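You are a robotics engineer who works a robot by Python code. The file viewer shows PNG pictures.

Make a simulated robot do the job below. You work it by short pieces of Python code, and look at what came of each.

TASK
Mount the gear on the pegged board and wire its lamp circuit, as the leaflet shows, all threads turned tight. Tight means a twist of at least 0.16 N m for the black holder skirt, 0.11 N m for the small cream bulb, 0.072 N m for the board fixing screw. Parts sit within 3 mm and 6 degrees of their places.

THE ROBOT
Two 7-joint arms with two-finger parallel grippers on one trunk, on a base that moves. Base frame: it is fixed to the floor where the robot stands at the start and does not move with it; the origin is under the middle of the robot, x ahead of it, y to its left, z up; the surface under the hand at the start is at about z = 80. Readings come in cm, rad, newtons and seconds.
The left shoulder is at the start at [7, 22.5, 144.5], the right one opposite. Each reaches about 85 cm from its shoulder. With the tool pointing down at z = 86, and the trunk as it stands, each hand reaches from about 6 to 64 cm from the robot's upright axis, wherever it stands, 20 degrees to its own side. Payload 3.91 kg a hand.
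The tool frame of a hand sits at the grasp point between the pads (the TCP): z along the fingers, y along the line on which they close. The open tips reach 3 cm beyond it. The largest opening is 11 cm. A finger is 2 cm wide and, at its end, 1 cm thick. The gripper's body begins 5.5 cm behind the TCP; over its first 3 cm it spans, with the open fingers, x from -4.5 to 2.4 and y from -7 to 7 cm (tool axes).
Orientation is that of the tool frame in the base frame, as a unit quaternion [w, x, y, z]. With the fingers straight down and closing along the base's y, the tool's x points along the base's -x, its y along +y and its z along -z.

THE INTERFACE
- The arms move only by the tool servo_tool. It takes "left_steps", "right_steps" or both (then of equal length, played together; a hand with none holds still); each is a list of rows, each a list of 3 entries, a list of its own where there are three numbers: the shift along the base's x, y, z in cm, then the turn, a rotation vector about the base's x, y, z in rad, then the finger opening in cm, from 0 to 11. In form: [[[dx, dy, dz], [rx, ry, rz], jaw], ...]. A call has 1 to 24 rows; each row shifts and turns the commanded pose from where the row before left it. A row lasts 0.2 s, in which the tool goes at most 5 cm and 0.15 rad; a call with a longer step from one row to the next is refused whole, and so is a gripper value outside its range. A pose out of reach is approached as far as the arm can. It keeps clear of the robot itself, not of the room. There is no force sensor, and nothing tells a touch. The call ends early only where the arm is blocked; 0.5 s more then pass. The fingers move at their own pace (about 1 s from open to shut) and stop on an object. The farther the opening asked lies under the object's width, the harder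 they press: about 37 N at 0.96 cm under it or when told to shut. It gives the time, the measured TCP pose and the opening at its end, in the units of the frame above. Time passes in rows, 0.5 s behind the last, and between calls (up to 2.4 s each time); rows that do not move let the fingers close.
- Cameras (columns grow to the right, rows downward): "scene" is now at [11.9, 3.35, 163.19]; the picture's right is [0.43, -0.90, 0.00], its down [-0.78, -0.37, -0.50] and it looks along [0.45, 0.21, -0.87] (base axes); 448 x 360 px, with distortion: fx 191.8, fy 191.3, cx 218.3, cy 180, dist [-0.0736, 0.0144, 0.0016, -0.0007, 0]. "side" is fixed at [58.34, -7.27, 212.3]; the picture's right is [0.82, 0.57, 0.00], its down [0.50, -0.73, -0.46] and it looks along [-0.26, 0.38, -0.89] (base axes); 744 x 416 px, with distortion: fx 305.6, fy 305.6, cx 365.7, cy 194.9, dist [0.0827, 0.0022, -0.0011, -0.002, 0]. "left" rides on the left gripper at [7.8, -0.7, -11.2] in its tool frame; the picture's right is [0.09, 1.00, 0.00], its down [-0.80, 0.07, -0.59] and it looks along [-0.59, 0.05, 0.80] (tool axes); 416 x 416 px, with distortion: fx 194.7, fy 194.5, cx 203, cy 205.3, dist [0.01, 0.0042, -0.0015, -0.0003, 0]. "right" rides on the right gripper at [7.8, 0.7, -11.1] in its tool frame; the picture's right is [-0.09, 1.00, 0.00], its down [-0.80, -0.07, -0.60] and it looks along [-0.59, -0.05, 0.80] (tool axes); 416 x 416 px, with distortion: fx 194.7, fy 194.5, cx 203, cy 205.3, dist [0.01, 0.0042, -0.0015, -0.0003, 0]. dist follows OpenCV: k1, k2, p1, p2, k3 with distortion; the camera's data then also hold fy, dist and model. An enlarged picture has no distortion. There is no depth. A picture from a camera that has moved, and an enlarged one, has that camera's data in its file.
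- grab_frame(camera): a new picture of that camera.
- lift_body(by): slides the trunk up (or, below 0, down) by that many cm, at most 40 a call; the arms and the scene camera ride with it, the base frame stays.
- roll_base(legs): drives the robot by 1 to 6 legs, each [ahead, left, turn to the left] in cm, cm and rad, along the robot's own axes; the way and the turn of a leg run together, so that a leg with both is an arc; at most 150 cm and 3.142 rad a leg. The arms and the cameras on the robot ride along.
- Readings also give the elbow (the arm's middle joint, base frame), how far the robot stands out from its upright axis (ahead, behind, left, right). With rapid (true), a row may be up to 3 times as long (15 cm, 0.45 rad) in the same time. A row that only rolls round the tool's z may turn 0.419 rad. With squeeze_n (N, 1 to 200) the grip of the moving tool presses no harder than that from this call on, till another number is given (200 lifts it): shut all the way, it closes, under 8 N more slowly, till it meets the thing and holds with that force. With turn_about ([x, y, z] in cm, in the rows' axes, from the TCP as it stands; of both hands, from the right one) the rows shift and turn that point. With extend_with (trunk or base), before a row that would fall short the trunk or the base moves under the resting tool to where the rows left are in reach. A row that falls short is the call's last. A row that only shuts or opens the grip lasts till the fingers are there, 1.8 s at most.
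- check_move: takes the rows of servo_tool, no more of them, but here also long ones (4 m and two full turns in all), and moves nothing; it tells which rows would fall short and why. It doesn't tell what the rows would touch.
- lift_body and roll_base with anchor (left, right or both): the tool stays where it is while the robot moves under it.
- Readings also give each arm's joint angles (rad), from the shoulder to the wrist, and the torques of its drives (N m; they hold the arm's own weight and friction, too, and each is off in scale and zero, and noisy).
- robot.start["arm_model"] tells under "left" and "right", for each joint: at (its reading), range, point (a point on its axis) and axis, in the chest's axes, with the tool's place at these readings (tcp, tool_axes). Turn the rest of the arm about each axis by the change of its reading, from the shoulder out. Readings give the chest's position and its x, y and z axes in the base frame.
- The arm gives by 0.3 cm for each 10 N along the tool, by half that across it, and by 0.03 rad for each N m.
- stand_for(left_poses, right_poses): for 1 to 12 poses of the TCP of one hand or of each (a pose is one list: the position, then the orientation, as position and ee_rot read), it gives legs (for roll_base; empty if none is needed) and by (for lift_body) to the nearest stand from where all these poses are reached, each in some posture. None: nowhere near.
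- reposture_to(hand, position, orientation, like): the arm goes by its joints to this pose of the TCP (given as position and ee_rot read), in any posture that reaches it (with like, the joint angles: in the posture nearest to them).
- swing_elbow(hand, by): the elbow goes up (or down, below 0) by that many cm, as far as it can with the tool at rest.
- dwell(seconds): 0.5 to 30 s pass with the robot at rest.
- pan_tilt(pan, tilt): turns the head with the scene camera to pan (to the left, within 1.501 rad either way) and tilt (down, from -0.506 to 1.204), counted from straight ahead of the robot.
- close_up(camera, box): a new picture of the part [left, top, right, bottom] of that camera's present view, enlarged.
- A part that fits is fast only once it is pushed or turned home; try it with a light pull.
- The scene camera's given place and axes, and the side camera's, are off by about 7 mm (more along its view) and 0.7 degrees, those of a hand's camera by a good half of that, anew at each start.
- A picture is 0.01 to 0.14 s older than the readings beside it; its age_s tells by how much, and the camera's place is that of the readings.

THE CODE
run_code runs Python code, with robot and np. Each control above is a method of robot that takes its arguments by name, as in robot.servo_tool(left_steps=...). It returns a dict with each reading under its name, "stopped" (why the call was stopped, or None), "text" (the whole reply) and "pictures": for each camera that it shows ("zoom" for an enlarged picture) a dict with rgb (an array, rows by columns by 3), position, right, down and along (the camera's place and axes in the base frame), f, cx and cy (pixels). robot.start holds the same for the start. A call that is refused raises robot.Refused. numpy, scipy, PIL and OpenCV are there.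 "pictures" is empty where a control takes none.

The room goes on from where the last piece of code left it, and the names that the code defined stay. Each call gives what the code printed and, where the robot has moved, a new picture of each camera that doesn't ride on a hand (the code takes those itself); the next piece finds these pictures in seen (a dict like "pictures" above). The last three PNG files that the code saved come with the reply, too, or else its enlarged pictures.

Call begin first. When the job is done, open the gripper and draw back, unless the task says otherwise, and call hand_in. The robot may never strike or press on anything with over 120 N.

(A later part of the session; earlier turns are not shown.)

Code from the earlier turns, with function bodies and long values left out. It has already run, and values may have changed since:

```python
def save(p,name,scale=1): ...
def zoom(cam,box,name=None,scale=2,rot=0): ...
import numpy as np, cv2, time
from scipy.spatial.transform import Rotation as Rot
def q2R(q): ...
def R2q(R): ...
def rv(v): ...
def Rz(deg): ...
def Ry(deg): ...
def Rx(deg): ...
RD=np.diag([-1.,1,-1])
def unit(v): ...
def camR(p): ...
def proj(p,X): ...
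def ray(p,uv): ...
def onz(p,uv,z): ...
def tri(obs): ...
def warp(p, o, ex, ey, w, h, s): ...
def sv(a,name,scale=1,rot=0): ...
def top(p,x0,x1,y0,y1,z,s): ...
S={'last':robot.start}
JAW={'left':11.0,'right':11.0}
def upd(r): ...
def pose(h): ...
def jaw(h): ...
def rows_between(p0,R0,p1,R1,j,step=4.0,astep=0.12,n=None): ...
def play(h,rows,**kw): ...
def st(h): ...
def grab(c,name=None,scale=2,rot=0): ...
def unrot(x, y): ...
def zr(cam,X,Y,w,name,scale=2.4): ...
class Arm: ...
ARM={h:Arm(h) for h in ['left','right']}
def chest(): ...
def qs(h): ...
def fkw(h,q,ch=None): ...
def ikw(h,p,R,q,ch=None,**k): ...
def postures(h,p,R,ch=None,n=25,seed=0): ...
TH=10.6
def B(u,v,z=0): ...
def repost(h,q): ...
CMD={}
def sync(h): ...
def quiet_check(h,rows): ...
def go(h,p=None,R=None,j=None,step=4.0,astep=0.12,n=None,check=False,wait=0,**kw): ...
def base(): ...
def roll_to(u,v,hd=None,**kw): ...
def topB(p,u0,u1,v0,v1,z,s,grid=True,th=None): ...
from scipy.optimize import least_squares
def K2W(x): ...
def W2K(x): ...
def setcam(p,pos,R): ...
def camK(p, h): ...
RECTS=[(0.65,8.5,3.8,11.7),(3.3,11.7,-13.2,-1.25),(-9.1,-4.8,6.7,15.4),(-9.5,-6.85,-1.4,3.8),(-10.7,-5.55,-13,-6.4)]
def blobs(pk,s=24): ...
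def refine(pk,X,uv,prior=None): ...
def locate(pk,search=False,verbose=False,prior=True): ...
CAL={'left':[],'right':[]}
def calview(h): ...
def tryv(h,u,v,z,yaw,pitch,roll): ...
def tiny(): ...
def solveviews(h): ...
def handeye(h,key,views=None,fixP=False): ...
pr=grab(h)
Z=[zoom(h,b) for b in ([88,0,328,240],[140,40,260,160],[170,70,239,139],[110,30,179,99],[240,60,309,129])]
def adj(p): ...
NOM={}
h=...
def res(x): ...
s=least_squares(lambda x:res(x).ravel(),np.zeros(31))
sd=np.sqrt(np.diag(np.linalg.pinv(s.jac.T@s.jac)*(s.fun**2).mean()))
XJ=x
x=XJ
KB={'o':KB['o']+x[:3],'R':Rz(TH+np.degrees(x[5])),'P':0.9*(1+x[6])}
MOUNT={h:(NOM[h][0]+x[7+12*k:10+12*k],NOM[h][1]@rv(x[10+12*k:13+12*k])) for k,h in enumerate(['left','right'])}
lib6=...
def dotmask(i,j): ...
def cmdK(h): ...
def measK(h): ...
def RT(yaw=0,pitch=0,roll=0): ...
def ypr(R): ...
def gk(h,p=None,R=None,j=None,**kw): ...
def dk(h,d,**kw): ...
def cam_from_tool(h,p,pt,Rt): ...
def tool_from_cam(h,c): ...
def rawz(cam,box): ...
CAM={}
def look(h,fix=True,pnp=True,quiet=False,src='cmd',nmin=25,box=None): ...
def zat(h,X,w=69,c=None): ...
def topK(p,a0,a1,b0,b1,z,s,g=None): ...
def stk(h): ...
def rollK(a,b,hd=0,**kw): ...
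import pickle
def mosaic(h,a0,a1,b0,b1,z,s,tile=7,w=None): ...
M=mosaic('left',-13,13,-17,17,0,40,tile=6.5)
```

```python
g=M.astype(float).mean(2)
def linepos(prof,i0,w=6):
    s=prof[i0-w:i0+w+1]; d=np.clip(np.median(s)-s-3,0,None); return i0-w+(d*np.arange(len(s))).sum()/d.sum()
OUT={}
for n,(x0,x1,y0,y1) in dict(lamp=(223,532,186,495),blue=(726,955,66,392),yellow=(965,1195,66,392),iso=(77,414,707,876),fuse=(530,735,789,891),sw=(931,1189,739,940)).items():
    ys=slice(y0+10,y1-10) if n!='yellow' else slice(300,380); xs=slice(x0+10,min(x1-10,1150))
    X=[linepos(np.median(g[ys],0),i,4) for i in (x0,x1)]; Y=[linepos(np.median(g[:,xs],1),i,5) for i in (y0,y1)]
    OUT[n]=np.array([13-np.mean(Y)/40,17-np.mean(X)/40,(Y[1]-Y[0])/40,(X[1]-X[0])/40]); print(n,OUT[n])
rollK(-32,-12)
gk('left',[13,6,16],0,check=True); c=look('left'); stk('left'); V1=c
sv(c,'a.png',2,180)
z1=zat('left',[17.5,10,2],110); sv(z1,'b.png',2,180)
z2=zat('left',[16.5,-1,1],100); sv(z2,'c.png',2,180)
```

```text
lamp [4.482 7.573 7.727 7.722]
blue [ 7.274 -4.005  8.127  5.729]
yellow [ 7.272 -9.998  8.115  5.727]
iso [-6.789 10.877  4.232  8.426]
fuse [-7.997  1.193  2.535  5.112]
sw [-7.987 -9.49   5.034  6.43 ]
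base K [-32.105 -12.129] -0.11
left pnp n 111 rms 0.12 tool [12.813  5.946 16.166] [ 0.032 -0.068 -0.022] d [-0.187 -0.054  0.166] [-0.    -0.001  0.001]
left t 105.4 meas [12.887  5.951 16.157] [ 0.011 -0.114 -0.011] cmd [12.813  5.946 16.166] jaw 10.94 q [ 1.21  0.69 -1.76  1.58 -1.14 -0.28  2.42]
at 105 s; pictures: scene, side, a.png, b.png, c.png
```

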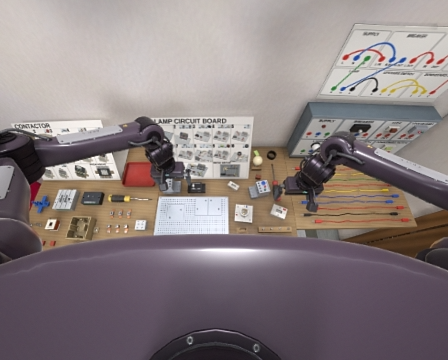

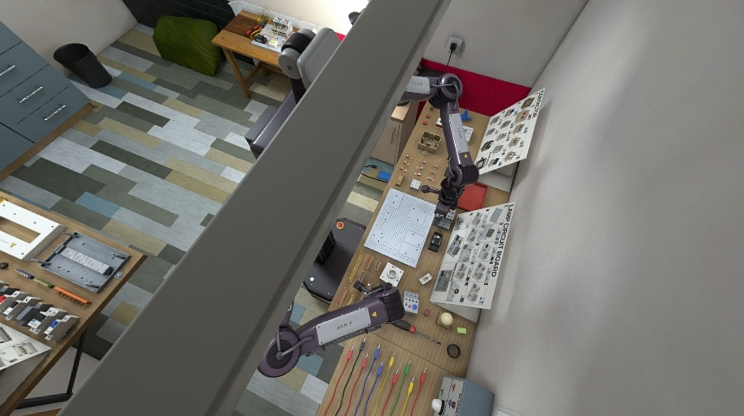

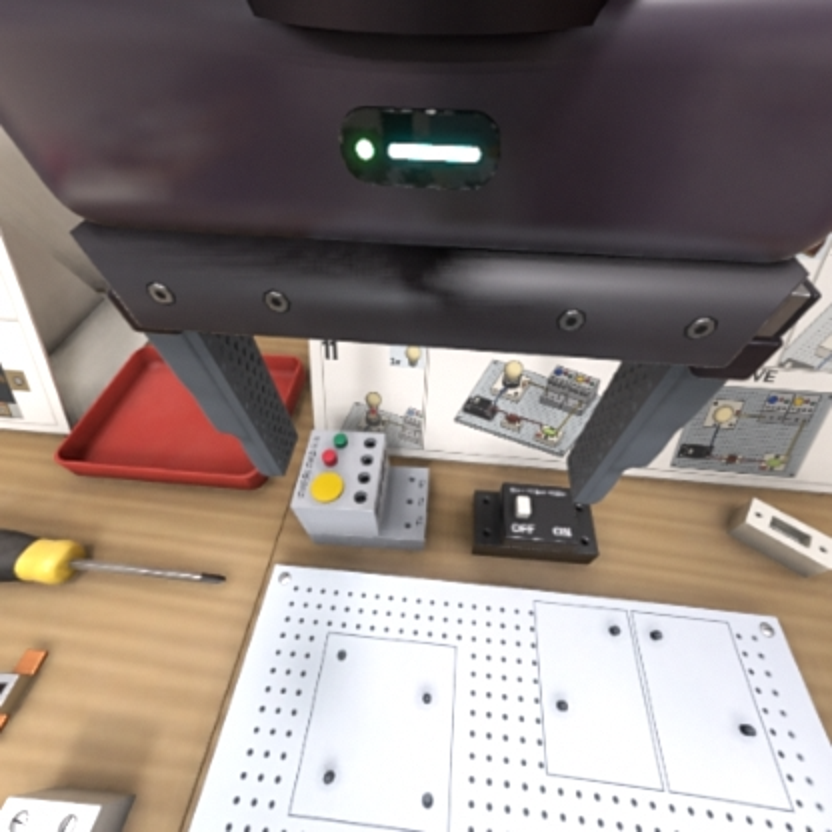

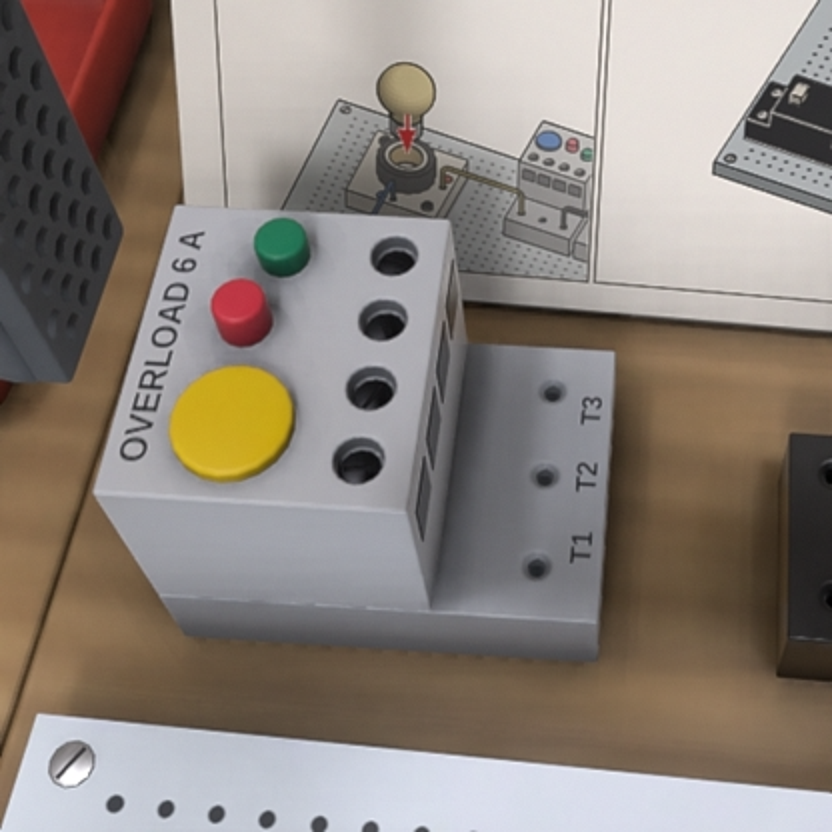

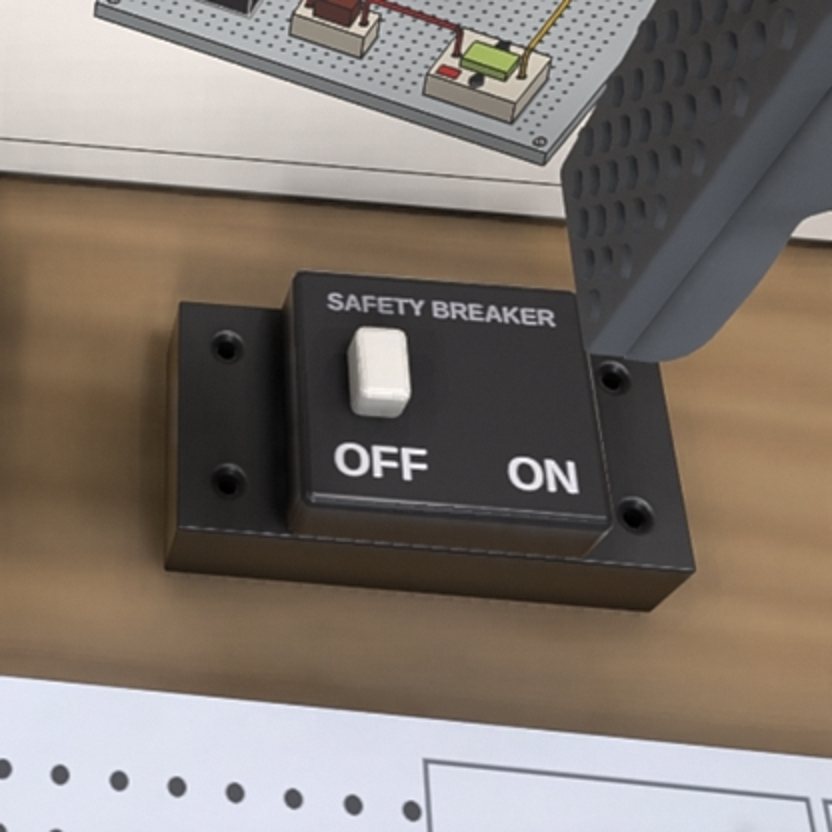

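```python
lib7 = r'''
def px(X,Y,s=2): return np.array([415.5-(X+0.5)/s,415.5-(Y+0.5)/s])
def box_edges(lo,hi):
    E=[]
    for ax in range(3):
        o=[i for i in range(3) if i!=ax]
        for s in (lo,hi):
            for t in (lo,hi):
                p=np.zeros(3); p[o[0]]=s[o[0]]; p[o[1]]=t[o[1]]; q=p.copy(); p[ax]=lo[ax]; q[ax]=hi[ax]; E.append((p,q))
    return E
def seg_pts(E,n=14,m=0.08):
    t=np.linspace(m,1-m,n)[:,None]
    return np.concatenate([np.array(p)+(np.array(q)-p)*t for p,q in E]),np.concatenate([np.tile(unit(np.array(q,float)-p),(n,1)) for p,q in E])
def circ_pts(c,r,n=20,ax=2):
    t=np.linspace(0,2*np.pi,n,endpoint=False); o=np.zeros(n)
    P=np.c_[np.cos(t),np.sin(t),o]; T=np.c_[-np.sin(t),np.cos(t),o]
    return np.array(c)+r*P,T
def hidden(P,o,boxes,eps=0.03):
    hid=np.zeros(len(P),bool); d=o-P; d=np.where(np.abs(d)<1e-9,1e-9,d)
    for lo,hi in boxes:
        t1=(np.array(lo)+eps-P)/d; t2=(np.array(hi)-eps-P)/d
        tn=np.minimum(t1,t2).max(1); tf=np.maximum(t1,t2).min(1)
        hid|=(tn<tf)&(tf>0)&(tn<1)
    return hid
def finger_hidden(c,Xw):
    if 'tool' not in c: return np.zeros(len(Xw),bool)
    pt,Rt,j=c['tool']; P=(Xw-pt)@Rt; o=(np.array(c['position'])-pt)@Rt
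    bs=[([-1.15,j/2-0.05,-6],[1.15,j/2+1.8,3.1]),([-1.15,-j/2-1.8,-6],[1.15,-j/2+0.05,3.1]),([-4.5,-7,-9],[2.5,7,-5.3])]
    return hidden(P,o,bs)
def pose_of(d):
    return np.array([d['a'],d['b'],d['z']]),Rz(d['yaw'])@Ry(d.get('pitch',0))@Rx(d.get('roll',0))
def model_world(model,d):
    P,T,boxes=model(d); o,R=pose_of(d); return P@R.T+o,T@R.T,P,boxes
def fit(model,d,free,views,radii=(0.35,0.2,0.1,0.05),minc=3.0,prior=None,quiet=False):
    d=dict(d); ims=[cv2.GaussianBlur(np.asarray(v['rgb']).astype(np.float32),(0,0),0.7) for v in views]
    for rad in radii:
        X,T,P,boxes=model_world(model,d); o,R=pose_of(d); obs=[]
        for v,im in zip(views,ims):
            uv=proj(v,X); H,W=im.shape[:2]
            ok=~hidden(P,(np.array(v['position'])-o)@R,boxes)&~finger_hidden(v,X)&(uv[:,0]>3)&(uv[:,0]<W-4)&(uv[:,1]>3)&(uv[:,1]<H-4)
            if not ok.any(): continue
            idx=np.where(ok)[0]; t=proj(v,X[idx]+0.01*T[idx])-uv[idx]; t/=np.linalg.norm(t,axis=1,keepdims=True)+1e-12; nrm=np.c_[-t[:,1],t[:,0]]
            sc=v['f']/np.linalg.norm(X[idx].mean(0)-v['position']); r=max(rad*sc,2.0); s=np.arange(-r-0.5,r+0.51,0.5)
            prof=0
            for k in (-1.5,0,1.5):
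                q=(uv[idx][:,None]+nrm[:,None]*s[None,:,None]+k*t[:,None]).astype(np.float32)
                prof=prof+cv2.remap(im,q[...,0],q[...,1],cv2.INTER_LINEAR,borderMode=cv2.BORDER_REPLICATE)/3
            g=np.linalg.norm(prof[:,2:]-prof[:,:-2],axis=2)/1.732; ss=s[1:-1]
            pk=np.zeros_like(g,bool); pk[:,1:-1]=(g[:,1:-1]>=g[:,:-2])&(g[:,1:-1]>=g[:,2:])
            w=np.sqrt(g)*pk*np.exp(-0.5*(ss/r)**2); i=w.argmax(1); ar=np.arange(len(i)); good=(w[ar,i]>0)&(g[ar,i]>minc)
            i=np.clip(i,1,len(ss)-2); a,b,c=g[ar,i-1],g[ar,i],g[ar,i+1]; off=ss[i]+0.25*np.clip((a-c)/np.minimum(a-2*b+c,-1e-6),-1,1)
            obs.append((v,idx[good],(uv[idx]+nrm*off[:,None])[good],nrm[good],sc,len(idx)))
        def f(x):
            e=dict(d); e.update(zip(free,x)); X=model_world(model,e)[0]
            out=[((proj(v,X[idx])-q)*n).sum(1)/sc for v,idx,q,n,sc,_ in obs]
            out.append([(e[k]-m)/sg*0.02 for k,(m,sg) in (prior or {}).items()])
            out.append((x-np.array([d[k] for k in free]))*np.array([1e-3 if k in('yaw','pitch','roll') else 1e-2 for k in free]))
            return np.concatenate(out)
        s=least_squares(f,np.array([d[k] for k in free],float),loss='cauchy',f_scale=max(rad/4,0.015))
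        d.update(zip(free,[float(x) for x in s.x]))
    if not quiet:
        n=sum(len(o[1]) for o in obs); e=s.fun[:n]
        print('fit',{k:round(d[k],3) for k in free},'n %d/%d'%(n,sum(o[5] for o in obs)),'med %.3f'%np.median(np.abs(e)),'in %.2f'%(np.abs(e)<0.03).mean())
    return d
def overlay(v,items=(),s=2,rot=True,pts=(),segs=()):
    im=cv2.resize(np.asarray(v['rgb']).astype(np.uint8),None,fx=s,fy=s,interpolation=cv2.INTER_CUBIC)
    def q(u): return tuple(np.round(((np.array(u)+0.5)*s-0.5)*8).astype(int).tolist())
    for model,d in items:
        X,T,P,boxes=model_world(model,d); o,R=pose_of(d)
        ok=~hidden(P,(np.array(v['position'])-o)@R,boxes)
        for u in proj(v,X[ok]): cv2.circle(im,q(u),10,(255,0,255),-1,cv2.LINE_AA,3)
    for X in pts: cv2.circle(im,q(proj(v,X)),16,(0,255,0),-1,cv2.LINE_AA,3)
    for X,Y in segs: cv2.line(im,q(proj(v,X)),q(proj(v,Y)),(0,255,0),1,cv2.LINE_AA,3)
    return im[::-1,::-1] if rot else im
def side_by_side(ims,name):
    h=max(i.shape[0] for i in ims); sv(np.concatenate([np.pad(i,((0,h-i.shape[0]),(0,4),(0,0))) for i in ims],1),name)
def zat(h,X,w=69,c=None):
    c=c or CAM[h]; u,v=proj(c,X); u=min(max(u,w/2),416-w/2); v=min(max(v,w/2),416-w/2)
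    z=setcam(rawz(h,[u-w/2,v-w/2,u+w/2,v+w/2]),c['position'],camR(c)); z['tool']=tool_from_cam(h,c)+(jaw(h),); return z
def zfit(h,X,size):
    c=CAM[h]; Xc=(np.array(X)-c['position'])@camR(c); w=size*c['f']/Xc[2]*np.linalg.norm(Xc)/Xc[2]
    return zat(h,X,min(max(69,w),300))
def join(*L): return np.concatenate([l[0] for l in L]),np.concatenate([l[1] for l in L])
def m_relay(d):
    L,W,h1,Lt,h2=d['L'],d['W'],d['h1'],d['Lt'],d['h2']; x0,x1,xs=-L/2,L/2,L/2-Lt; E=[]
    prof=[(x0,0),(x0,h1),(xs,h1),(xs,h2),(x1,h2),(x1,0)]
    for i,(x,z) in enumerate(prof):
        x2,z2=prof[(i+1)%6]; E.append(([x,-W/2,z],[x,W/2,z]))
        for y in (-W/2,W/2): E.append(([x,y,z],[x2,y,z2]))
    P,T=seg_pts(E); return P,T,[([x0,-W/2,0],[x1,W/2,h1]),([xs,-W/2,0],[x1,W/2,h2])]
def m_box(d):
    b=([-d['L']/2,-d['W']/2,0],[d['L']/2,d['W']/2,d['h']]); P,T=seg_pts(box_edges(*b)); return P,T,[b]
def m_iso(d):
    b=([-d['L']/2,-d['W']/2,0],[d['L']/2,d['W']/2,d['h']]); b2=([-d['L2']/2,-d['W2']/2,d['h']],[d['L2']/2,d['W2']/2,d['h2']])
    P,T=seg_pts(box_edges(*b)+[e for e in box_edges(*b2) if max(e[0][2],e[1][2])>d['h']+0.01]); return P,T,[b,b2]
'''
open('/workdir/lib7.py','w').write(lib7)
exec(lib7)
z1=zat('left',[17.5,10,2],110); z2=zat('left',[16.5,-1,1],100)
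gk('left',[11,8,13],50,check=True); c=look('left'); stk('left')
z3=zfit('left',[17.5,10,2],12); z4=zfit('left',[16.5,-1,1],11)
sv(z3,'a.png',2,180); sv(z4,'b.png',2,180)
```

```text
left pnp n 172 rms 0.19 tool [11.083  8.107 12.967] [50.139  0.087  0.198] d [ 0.083  0.107 -0.033] [0.001 0.004 0.002]
left t 107.6 meas [11.144  8.237 12.957] [50.154  0.099  0.058] cmd [11.083  8.107 12.967] jaw 10.94 q [ 0.71  0.72 -1.15  1.51 -1.3  -0.6   3.02]
at 108 s; pictures: scene, side, a.png, b.png
```

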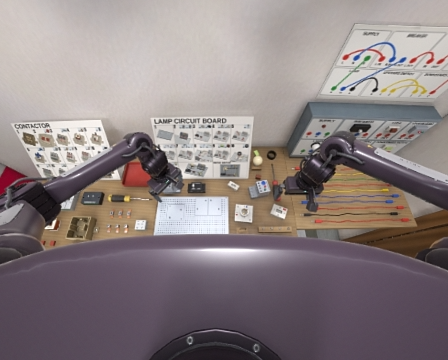

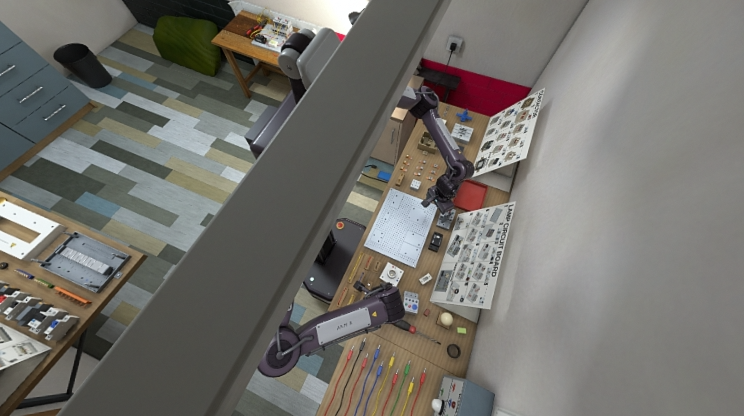

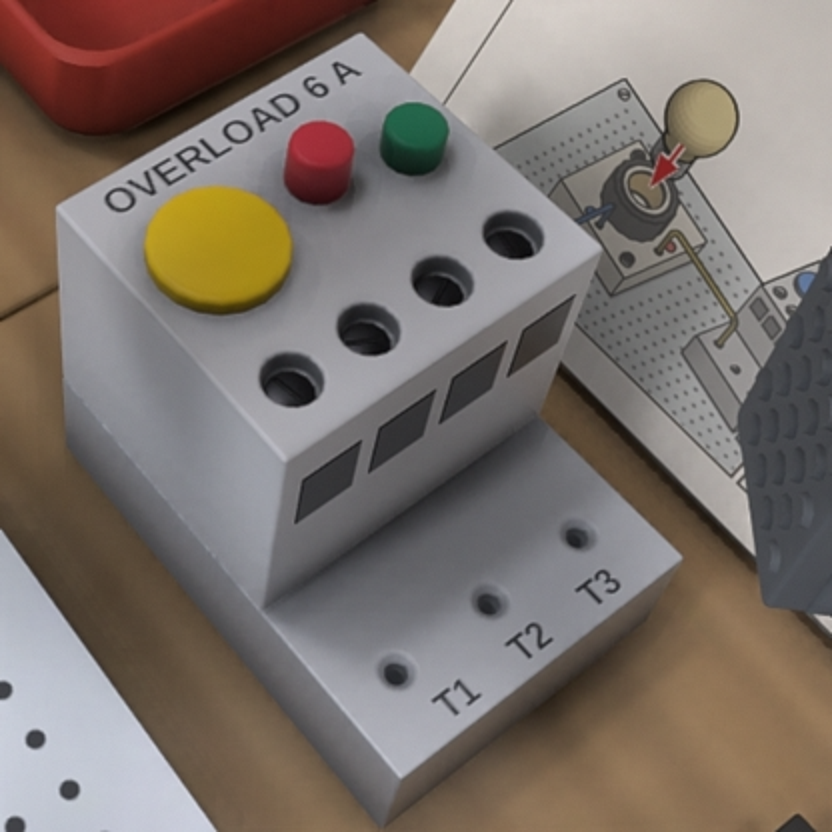

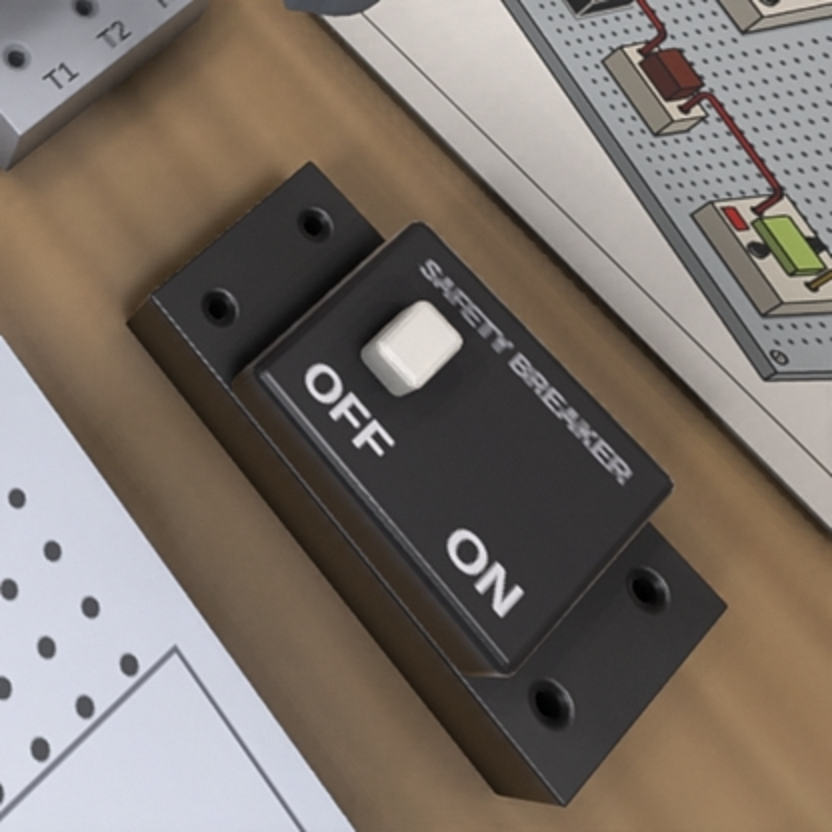

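```python
def T2(va,a,vb,b,name=''):
    X,r=tri([(va,px(*a)),(vb,px(*b))]); print(name,X,r.round(3)); return X
for n,a,b in [('tFL',(95,492),(57,208)),('tBL',(176,206),(360,33)),('tBR',(450,219),(602,252)),('tFR',(407,510),(287,462)),('lF',(600,620),(402,779)),('lB',(615,351),(683,560)),('bF',(598,660),(385,826)),('T1',(537,567),(396,673)),('T2',(544,476),(488,603)),('T3',(553,392),(577,537))]: T2(z1,a,z3,b,n)
for n,a,b in [('lBL',(180,302),(311,161)),('lFL',(178,526),(152,294)),('lFR',(695,571),(565,805)),('bFR',(650,611),(500,795)),('tBL',(297,272),(418,222)),('tFR',(610,525),(510,670)),('h1',(227,346),(314,224)),('h2',(228,481),(219,306)),('h3',(612,378),(647,590)),('h4',(635,515),(551,704))]: T2(z2,a,z4,b,n)
```

```text
tFL [14.043 14.119  5.1  ] [0.003 0.003]
tBL [19.522 14.293  5.156] [0.001 0.001]
tBR [19.832  9.412  4.944] [0.029 0.029]
tFR [14.204  9.185  5.126] [0.007 0.007]
lF [14.224  6.141  0.978] [0.017 0.017]
lB [19.907  6.381  0.589] [0.019 0.019]
bF [14.293  6.176 -1.274] [0.021 0.021]
T1 [15.197  7.394  0.736] [0.002 0.002]
T2 [17.035  7.486  0.636] [0.011 0.011]
T3 [18.804  7.515  0.706] [0.012 0.012]
lBL [18.389  2.814  0.681] [0.004 0.004]
lFL [14.349  2.78   0.761] [0.005 0.005]
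lFR [14.403 -5.425  0.806] [0.009 0.009]
bFR [14.501 -5.543 -1.605] [0.009 0.009]
tBL [18.252  1.038  2.352] [0.022 0.022]
tFR [14.507 -3.663  2.204] [0.025 0.025]
h1 [17.523  2.007  0.844] [0.016 0.016]
h2 [15.129  1.988  0.864] [0.002 0.002]
h3 [17.67  -4.621  0.654] [0.007 0.007]
h4 [15.235 -4.624  0.758] [0.006 0.006]
at 108 s; pictures: none, as the robot has not moved
```

```python
dY=dict(a=16.98,b=10.26,z=-1.35,yaw=91.7,L=8.0,W=5.6,h1=2.1,Lt=4.92,h2=6.45)
dY=fit(m_relay,dY,['a','b','z','yaw','L','W','h1','Lt','h2'],[z1,z3])
dI=dict(a=16.4,b=-1.3,z=-1.35,yaw=-89.4,L=8.25,W=4.08,h=2.1,L2=4.9,W2=4.05,h2=3.65)
dI=fit(m_iso,dI,['a','b','z','yaw','L','W','h','L2','W2','h2'],[z2,z4],radii=(0.2,0.1,0.05))
side_by_side([overlay(z1,[(m_relay,dY)],1.5),overlay(z3,[(m_relay,dY)],1.5)],'a.png')
side_by_side([overlay(z2,[(m_iso,dI)],1.5),overlay(z4,[(m_iso,dI)],1.5)],'b.png')
```

```text
fit {'a': 16.931, 'b': 10.268, 'z': -1.411, 'yaw': 91.947, 'L': 7.961, 'W': 5.576, 'h1': 2.129, 'Lt': 4.956, 'h2': 6.526} n 407/419 med 0.007 in 0.97
Traceback (most recent call last):
  File "code35", line 5, in <module>
    dI=fit(m_iso,dI,['a','b','z','yaw','L','W','h','L2','W2','h2'],[z2,z4],radii=(0.2,0.1,0.05))
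IndexError: index 168 is out of bounds for axis 0 with size 168
at 108 s; pictures: none, as the robot has not moved
```

```python
def m_iso(d):
    b=([-d['L']/2,-d['W']/2,0],[d['L']/2,d['W']/2,d['h']]); b2=([-d['L2']/2,-d['W2']/2,d['h']],[d['L2']/2,d['W2']/2,d['h2']])
    e2=box_edges(*b2); P,T=seg_pts(box_edges(*b)+[e2[i] for i in (1,3,5,7,8,9,10,11)]); return P,T,[b,b2]
dI=dict(a=16.4,b=-1.3,z=-1.41,yaw=-89.4,L=8.25,W=4.08,h=2.13,L2=4.9,W2=4.05,h2=3.7)
dI=fit(m_iso,dI,['a','b','z','yaw','L','W','h','L2','W2','h2'],[z2,z4],radii=(0.15,0.1,0.05),prior={'h':(2.13,0.05),'z':(-1.41,0.05),'h2':(3.7,0.2)})
side_by_side([overlay(z1,[(m_relay,dY)],1.4),overlay(z3,[(m_relay,dY)],1.4)],'a.png')
side_by_side([overlay(z2,[(m_iso,dI)],1.4),overlay(z4,[(m_iso,dI)],1.4)],'b.png')
```

```text
fit {'a': 16.503, 'b': -1.31, 'z': -1.469, 'yaw': -89.31, 'L': 8.272, 'W': 4.249, 'h': 2.187, 'L2': 4.879, 'W2': 4.001, 'h2': 3.517} n 362/398 med 0.007 in 0.87
at 108 s; pictures: a.png, b.png
```

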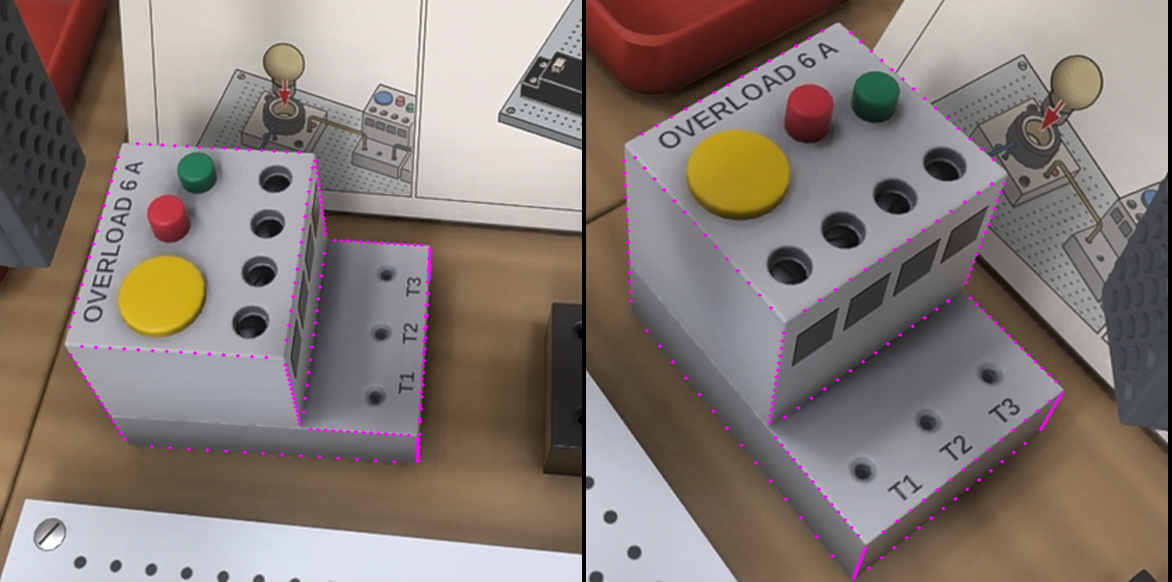

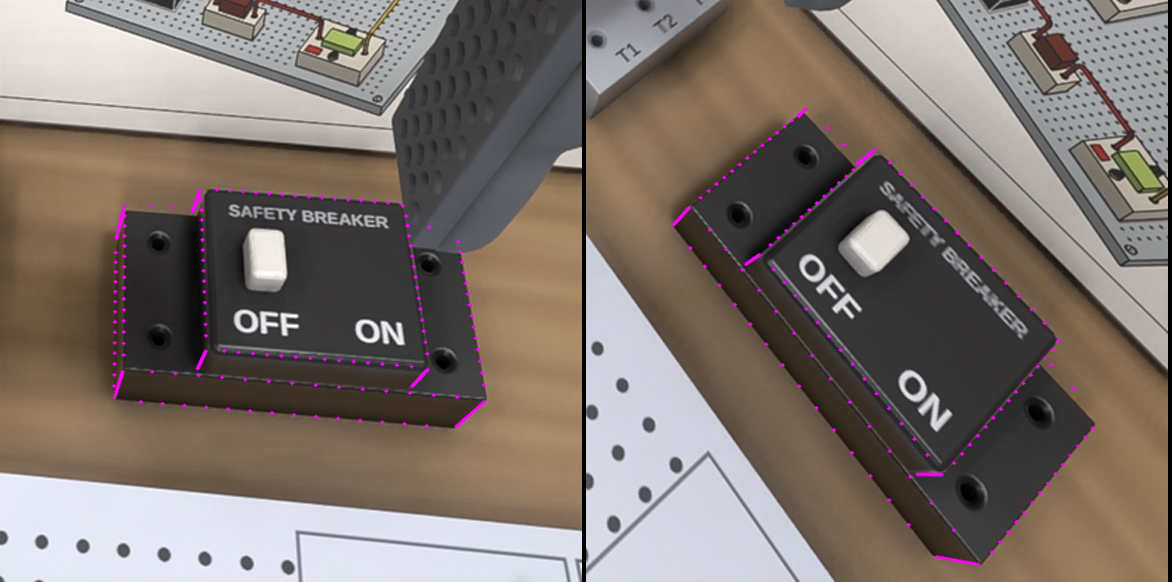

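```python
lib8 = r'''
REL={}
ZT=-1.41
def setpose(d,o,R):
    d=dict(d); y,p,r=Rot.from_matrix(R).as_euler('ZYX',degrees=True); d.update(a=float(o[0]),b=float(o[1]),z=float(o[2]),yaw=float(y),pitch=float(p),roll=float(r)); return d
def toolnow(h): return tool_from_cam(h,CAM[h])
def attach(h,d,tool=None):
    pt,Rt=tool or toolnow(h); o,R=pose_of(d); REL[h]=(Rt.T@(o-pt),Rt.T@R)
def predict(h,d,tool=None):
    pt,Rt=tool or toolnow(h); o,R=REL[h]; return setpose(d,pt+Rt@o,Rt@R)
def tool_for(h,o,yaw,pitch=0,roll=0):
    orel,Rrel=REL[h]; Rt=Rz(yaw)@Ry(pitch)@Rx(roll)@Rrel.T; return np.array(o,float)-Rt@orel,Rt
def partto(h,o,yaw,**kw):
    p,R=tool_for(h,o,yaw); return gk(h,p,R,**kw)
def loc(d,x): o,R=pose_of(d); return o+R@np.array(x,float)
P6=['a','b','z','yaw','pitch','roll']
def refit(h,model,d,size,cz=2,radii=(0.2,0.1,0.05),name=None,fix=True,extra=(),s=1.5):
    look(h,fix=fix); d=predict(h,d); z=zfit(h,loc(d,[0,0,cz]),size)
    d=fit(model,d,P6,[z]+list(extra),radii=radii,prior={'pitch':(d['pitch'],1.0),'roll':(d['roll'],1.0),'z':(d['z'],0.15)})
    attach(h,d)
    if name: sv(overlay(z,[(model,d)],s),name)
    return d
def grip(h,j,wait=1,**kw):
    r=play(h,[[[0,0,0],[0,0,0],float(j)]]*(1+wait),**kw); print(h,'jaw',r[h+'_grip_width']); return r
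def tq(h): return np.array(S['last'][h+'_joint torques'])
'''
open('/workdir/lib8.py','w').write(lib8)
exec(lib8)
dI.update(W=4.08,z=ZT,h=2.13,a=16.42); dI=fit(m_iso,dI,['a','b','yaw','L2','W2','h2'],[z2,z4],radii=(0.1,0.05))
gY=loc(dY,[1.5,0,0]); print(gY)
gk('left',[gY[0],gY[1],11],dY['yaw']-90,7.8,check=True,wait=2); c=look('left'); stk('left')
z=zfit('left',loc(dY,[0,0,3]),13); dY2=fit(m_relay,dY,['a','b','yaw'],[z],radii=(0.25,0.1,0.05))
sv(overlay(z,[(m_relay,dY2)],1.5),'a.png')
```

```text
fit {'a': 16.41, 'b': -1.308, 'yaw': -89.236, 'L2': 4.783, 'W2': 3.96, 'h2': 3.665} n 374/399 med 0.008 in 0.89
[16.88  11.767 -1.411]
left pnp n 63 rms 0.23 tool [16.958 11.685 11.   ] [ 1.949  0.112 -0.155] d [ 0.078 -0.083  0.   ] [-0.003  0.002  0.   ]
left t 109.8 meas [16.992 11.797 10.957] [ 1.972  0.253 -0.202] cmd [16.958 11.685 11.   ] jaw 7.74 q [ 0.86  0.66 -1.29  1.22 -1.18 -0.43  2.  ]
fit {'a': 16.931, 'b': 10.265, 'yaw': 91.839} n 151/152 med 0.004 in 0.99
at 110 s; pictures: scene, side, a.png
```

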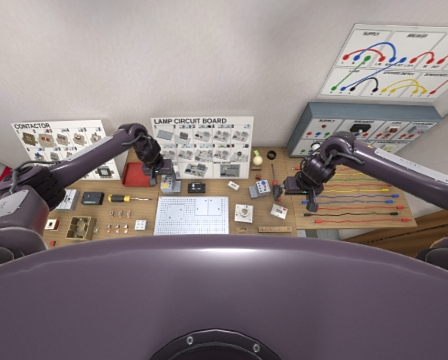

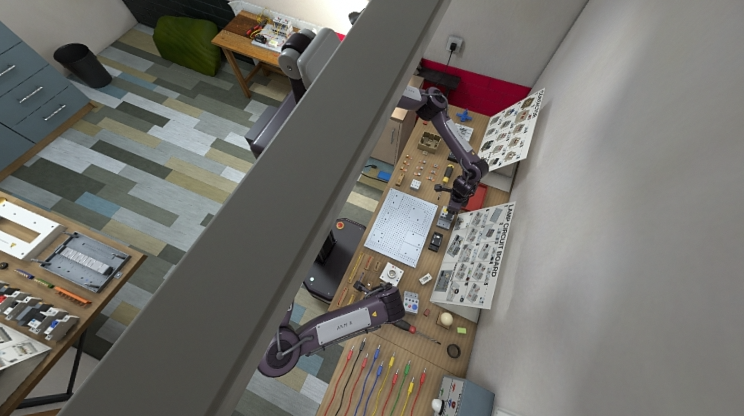

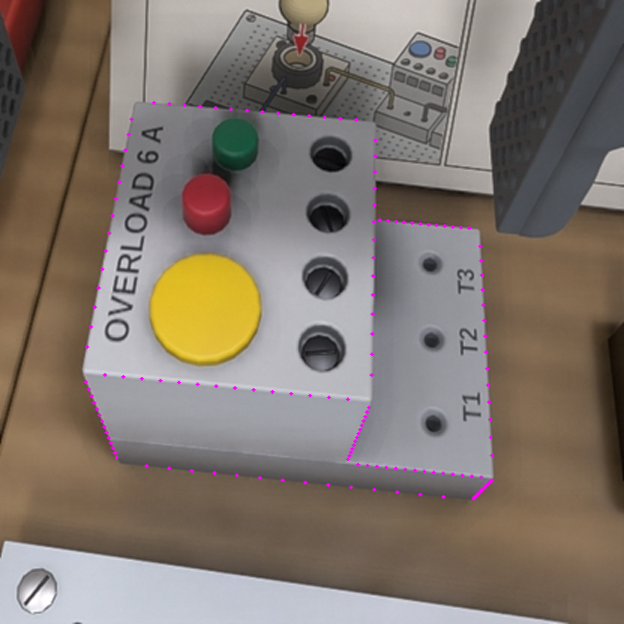

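```python
dY=dY2; gY=loc(dY,[1.5,0,0])
gk('left',[gY[0],gY[1],4.5],dY['yaw']-90,step=2,wait=2); look('left'); 
gk('left',[gY[0],gY[1],4.5],dY['yaw']-90,wait=1); look('left')
attach('left',dY)
grip('left',0,2,squeeze_n=37); stk('left')
dk('left',[0,0,3.5],step=1,wait=2)
dY=refit('left',m_relay,dY,12,3,name='a.png'); print(REL['left'][0],ypr(REL['left'][1])); stk('left')
sv(CAM['left'],'b.png',1.5,180)
```

```text
left pnp n 52 rms 0.25 tool [16.789 11.851  4.324] [ 1.54  -0.146 -0.163] d [-0.093  0.087 -0.176] [-0.003 -0.003 -0.005]
left pnp n 51 rms 0.25 tool [16.934 11.755  4.574] [ 2.06  -0.034 -0.126] d [ 0.052 -0.008  0.074] [-0.002 -0.001  0.004]
left jaw 4.95
left t 113.3 meas [16.817 11.84   4.597] [ 1.972  0.013 -0.114] cmd [16.934 11.755  4.574] jaw 4.95 q [ 0.82  0.55 -1.37  0.99 -1.01 -0.38  1.86]
left pnp n 61 rms 0.24 tool [16.85  11.752  8.12 ] [ 2.072  0.105 -0.017] d [-0.084 -0.004  0.045] [0.002 0.002 0.   ]
fit {'a': 16.803, 'b': 10.242, 'z': 2.082, 'yaw': 91.863, 'pitch': -0.019, 'roll': 0.154} n 109/109 med 0.004 in 1.00
[ 0.09  -1.506  6.038] [-89.791  -0.036  -0.049]
left t 114.6 meas [16.79  11.805  8.087] [ 1.972  0.013 -0.114] cmd [16.85  11.752  8.12 ] jaw 4.95 q [ 0.84  0.62 -1.32  1.13 -1.1  -0.42  1.94]
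at 115 s; pictures: scene, side, a.png, b.png
```

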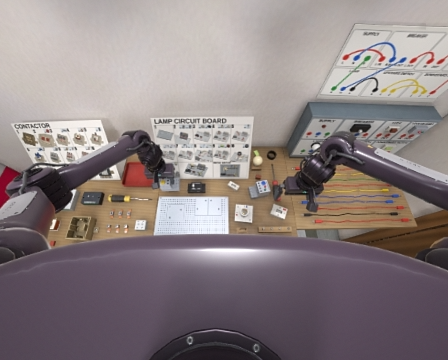

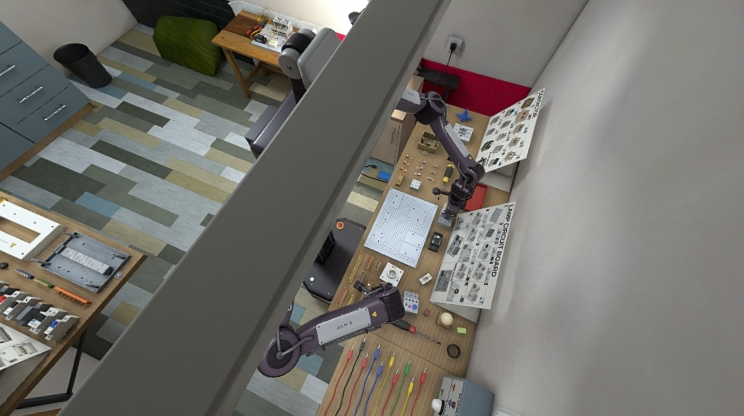

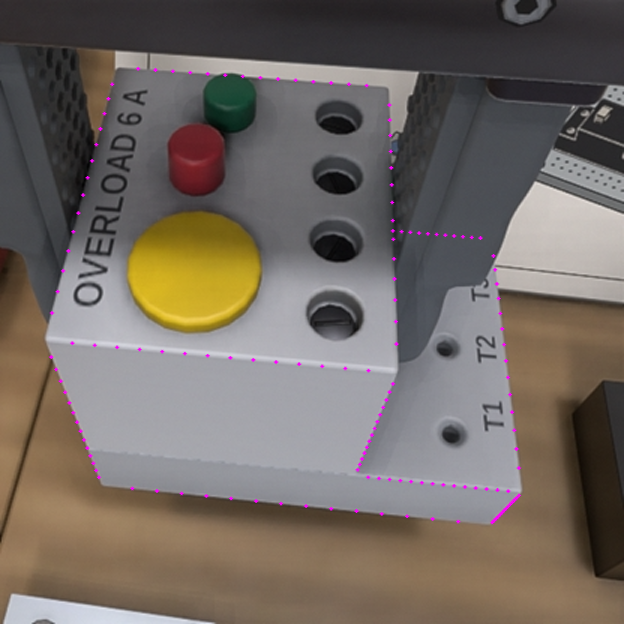

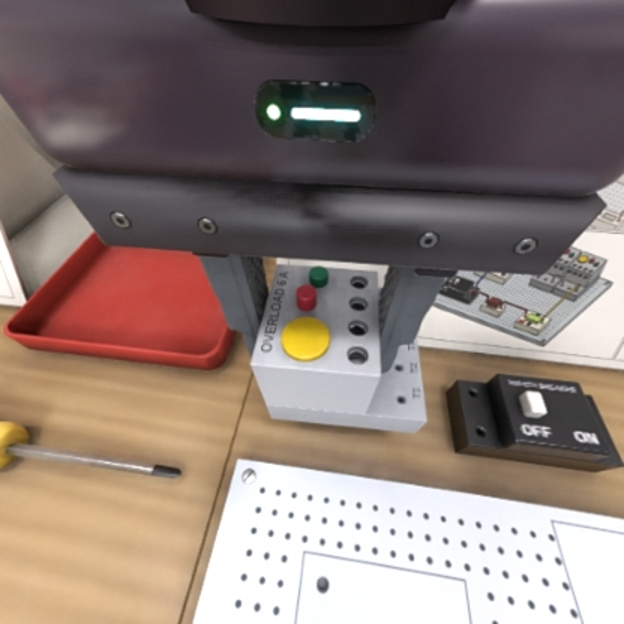

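```python
dk('left',[-3,0,2]); 
rollK(-33,-20)
tY=OUT['yellow'][:2]
partto('left',[7,4,4.5],0,check=True); 
partto('left',[tY[0],tY[1],2.5],0,check=True,wait=2); stk('left')
dY=refit('left',m_relay,dY,13,2,name='a.png'); print(REL['left'][0],ypr(REL['left'][1]))
sv(CAM['left'],'b.png',1.5,180)
```

```text
base K [-32.601 -19.984] 0.11
left t 121.9 meas [  8.915 -10.008   8.607] [-89.649   0.016  -0.161] cmd [  8.781 -10.078   8.537] jaw 4.95 q [ 0.93  0.45 -1.61  1.37 -1.11 -0.49  0.82]
left pnp n 149 rms 0.22 tool [ 8.816 -9.973  8.567] [-89.635   0.016  -0.24 ] d [0.034 0.105 0.03 ] [0.001 0.004 0.003]
fit {'a': 7.288, 'b': -9.907, 'z': 2.541, 'yaw': 0.334, 'pitch': 0.156, 'roll': -0.102} n 99/109 med 0.007 in 0.98
[ 0.074 -1.502  6.032] [-89.969  -0.084   0.118]
at 122 s; pictures: scene, side, a.png, b.png
```

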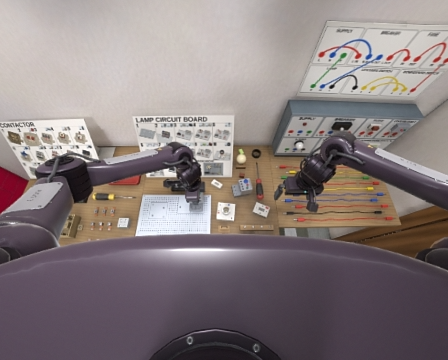

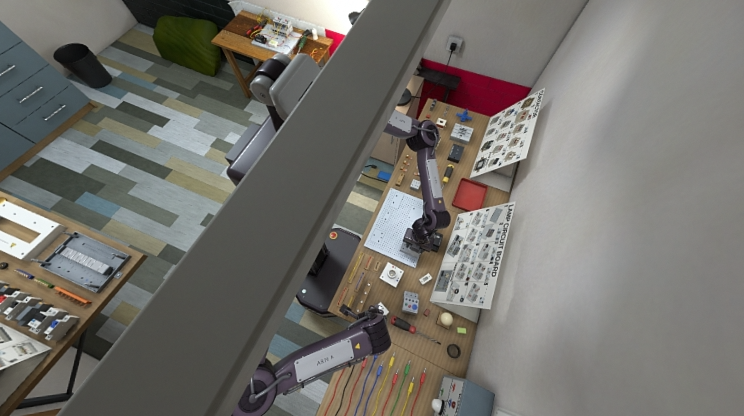

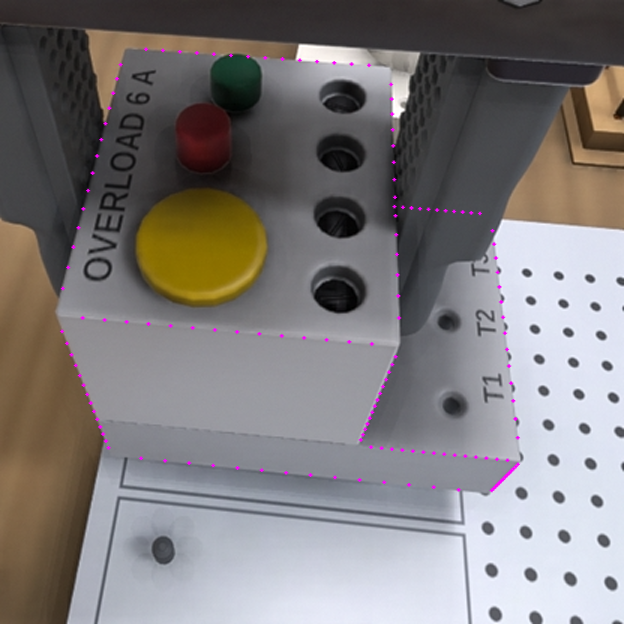

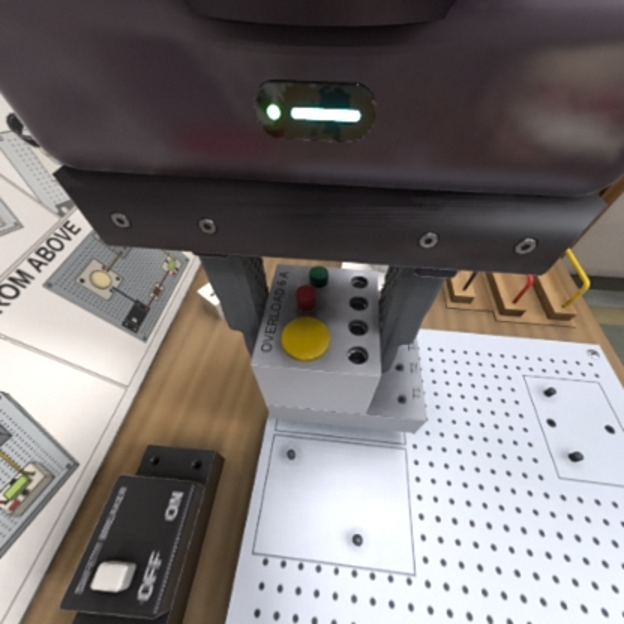

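```python
def align(h,model,d,o,yaw,size,cz,tol=0.03,it=4,name=None):
    for i in range(it):
        partto(h,o,yaw,wait=3,step=1); look(h,quiet=True); d=predict(h,d)
        e=pose_of(d)[0]-o; ey=(d['yaw']-yaw+180)%360-180
        print('err',e,round(ey,2),round(d['pitch'],2),round(d['roll'],2),'n',CAM[h]['n'])
        if np.abs(e[:2]).max()<tol and abs(ey)<0.3 and abs(e[2])<0.1: break
    return d
def lower(h,d,dz,n=None,wait=3):
    dk(h,[0,0,-dz],n=n or max(1,int(abs(dz)/0.15)),wait=wait); look(h,fix=False,quiet=True); d=predict(h,d)
    pt,Rt=toolnow(h); pc,Rc=cmdK(h)
    print('part',pose_of(d)[0],np.round([d['yaw'],d['pitch'],d['roll']],2),'tool-cmd',pt-pc,'meas-cmd',measK(h)[0]-pc,'n',CAM[h]['n'],'tq',tq(h))
    return d
dY=align('left',m_relay,dY,np.r_[tY,1.0],0,13,2)
for i in range(4): dY=lower('left',dY,0.3)
dY=refit('left',m_relay,dY,13,2,name='a.png',fix=False)
```

```text
err [-0.029  0.029 -0.053] -0.16 -0.22 0.03 n 146
part [ 7.266 -9.963  0.734] [-0.15 -0.22  0.01] tool-cmd [0.024 0.008 0.087] meas-cmd [-0.02   0.042  0.054] n 144 tq [13.13 -0.33  7.51  3.25 -0.17 -0.12 -0.05]
part [  7.278 -10.025   0.339] [-0.14 -0.22  0.04] tool-cmd [ 0.036 -0.056 -0.008] meas-cmd [ 0.042 -0.112  0.054] n 141 tq [13.42 -0.61  7.02  3.5  -0.06 -0.01  0.  ]
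part [  7.306 -10.024   0.057] [-0.13 -0.24  0.09] tool-cmd [ 0.063 -0.059  0.01 ] meas-cmd [ 0.016 -0.087  0.034] n 136 tq [13.3  -1.16  7.12  3.49  0.03  0.08  0.  ]
part [ 7.291 -9.995 -0.006] [-0.15 -0.12 -0.05] tool-cmd [ 0.06  -0.017  0.245] meas-cmd [ 0.132 -0.119  0.204] n 136 tq [12.22 -1.08  6.28  2.9   0.23 -0.13  0.03]
left pnp n 136 rms 0.22 tool [  8.789 -10.078   6.027] [-90.121   0.065   0.038] d [ 0.06  -0.017  0.245] [-0.002  0.002  0.   ]
fit {'a': 7.285, 'b': -10.004, 'z': -0.008, 'yaw': -0.2, 'pitch': -0.053, 'roll': -0.212} n 104/108 med 0.008 in 0.88
at 127 s; pictures: scene, side, a.png
```

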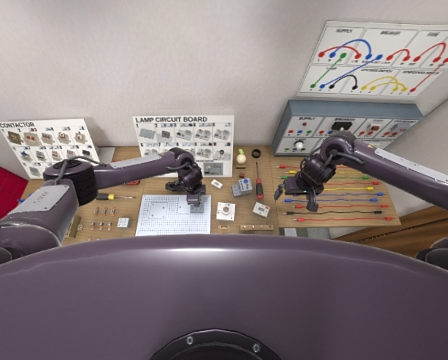

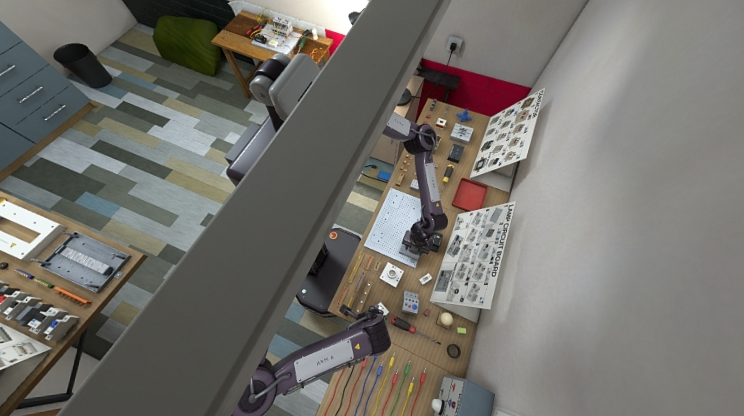

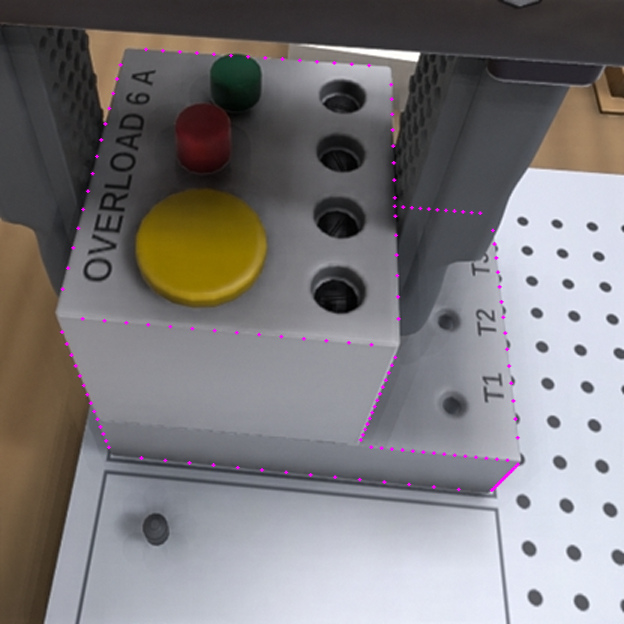

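```python
def wrench(h,t0,full=False):
    q=qs(h); p,R,Ps,As=ARM[h].fk(q,True); c,Rc=chest(); J=np.r_[np.cross(As,p-Ps).T/100,As.T]; dt=-(tq(h)-t0)
    Wt=1/np.array([0.25,0.25,0.2,0.15,0.05,0.05,0.03])
    A=J.T*Wt[:,None]; reg=np.diag([0.01]*3+[2]*3)
    w=np.linalg.solve(A.T@A+reg@reg,A.T@(dt*Wt)); M=KB['R'].T@Rc
    return np.r_[M@w[:3],M@w[3:]] if full else M@w[:3]
def lower(h,d,dz,n=None,wait=3,t0=None):
    p,R=CMD[h]; n=n or max(1,int(abs(dz)/0.15))
    r=play(h,rows_between(p,R,p+[0,0,-dz],R,JAW[h],n=n)+[[[0,0,0],[0,0,0],float(JAW[h])]]*wait); CMD[h]=(p+[0,0,-dz],R)
    if r['stopped'] or 'short' in r['text'] or 'block' in r['text'] or 'reach' in r['text']: print(r['text'])
    look(h,fix=False,quiet=True,src='meas'); d=predict(h,d)
    pt,Rt=toolnow(h); pc,Rc=cmdK(h)
    print('part',pose_of(d)[0],np.round([d['yaw'],d['pitch'],d['roll']],2),'tool-cmd',pt-pc,'n',CAM[h]['n'],'F',np.round(wrench(h,T0[h]),1))
    return d
T0={'left':np.array([13.3,-0.7,7.2,3.4,-0.07,-0.02,-0.02])}
for dz in (0.25,0.25,-0.4,-0.35,-0.15,-0.15): dY=lower('left',dY,dz)
tiny()
```

```text
part [  7.286 -10.005  -0.003] [-0.2  -0.06 -0.21] tool-cmd [ 0.061 -0.018  0.5  ] n 137 F [-3.7  3.1 13.9]
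part [  7.287 -10.006  -0.003] [-0.2  -0.05 -0.2 ] tool-cmd [ 0.062 -0.019  0.75 ] n 137 F [-6.8  7.1 22. ]
part [  7.286 -10.005  -0.003] [-0.2  -0.06 -0.21] tool-cmd [ 0.061 -0.018  0.35 ] n 137 F [-2.8  2.3  9.3]
part [  7.286 -10.005  -0.003] [-0.2  -0.07 -0.21] tool-cmd [ 0.06  -0.018  0.   ] n 137 F [-0.5  1.7  1.3]
part [  7.286 -10.005  -0.003] [-0.2  -0.07 -0.22] tool-cmd [ 0.059 -0.017 -0.15 ] n 137 F [-0.7  2.1 -4.1]
part [  7.286 -10.005  -0.003] [-0.2  -0.08 -0.21] tool-cmd [ 0.059 -0.018 -0.3  ] n 137 F [-1.6  1.9 -8.9]
at 133 s; pictures: scene, side, t.png
```

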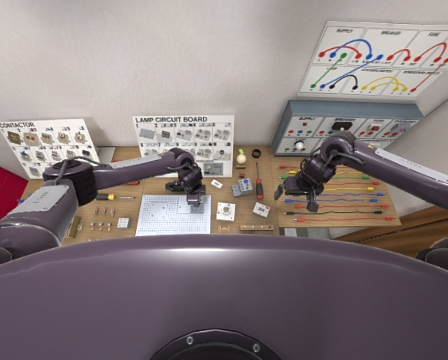

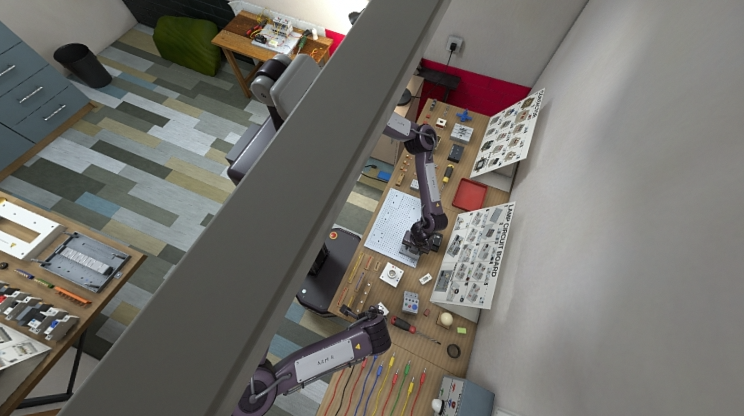

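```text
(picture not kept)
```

```python
dY=lower('left',dY,0.3)
grip('left',7.5,1); dk('left',[0,0,7],step=2); look('left')
PL={'yellow':dY}
gk('left',[2,8,18],-30,11,check=True)
rollK(-30,-8)
gk('right',[10,-29,17],0,11,check=True,wait=2); stk('right')
c=look('right'); sv(c,'a.png',2,180)
zb1=zfit('right',[15.4,-29.7,2],14); sv(zb1,'b.png',2,180)
```

```text
part [  7.286 -10.005  -0.003] [-0.2  -0.07 -0.21] tool-cmd [ 0.06  -0.018  0.   ] n 137 F [-3.5  2.8 -0.8]
left jaw 7.47
left pnp n 203 rms 0.19 tool [  8.76  -10.157  13.09 ] [-90.096   0.145   0.076] d [ 0.03  -0.095  0.057] [-0.     0.001  0.001]
base K [-30.015  -8.21 ] 0.0
right t 142.5 meas [ 10.04  -29.135  16.827] [-0.217 -0.021  0.228] cmd [ 10. -29.  17.] jaw 10.97 q [ 0.88  0.86 -1.35  1.75 -1.3  -0.48  2.34]
right pnp n 48 rms 0.10 tool [ 10.002 -29.117  16.84 ] [-0.159  0.081  0.31 ] d [ 0.002 -0.117 -0.16 ] [ 0.005  0.001 -0.003]
at 143 s; pictures: scene, side, a.png, b.png
```

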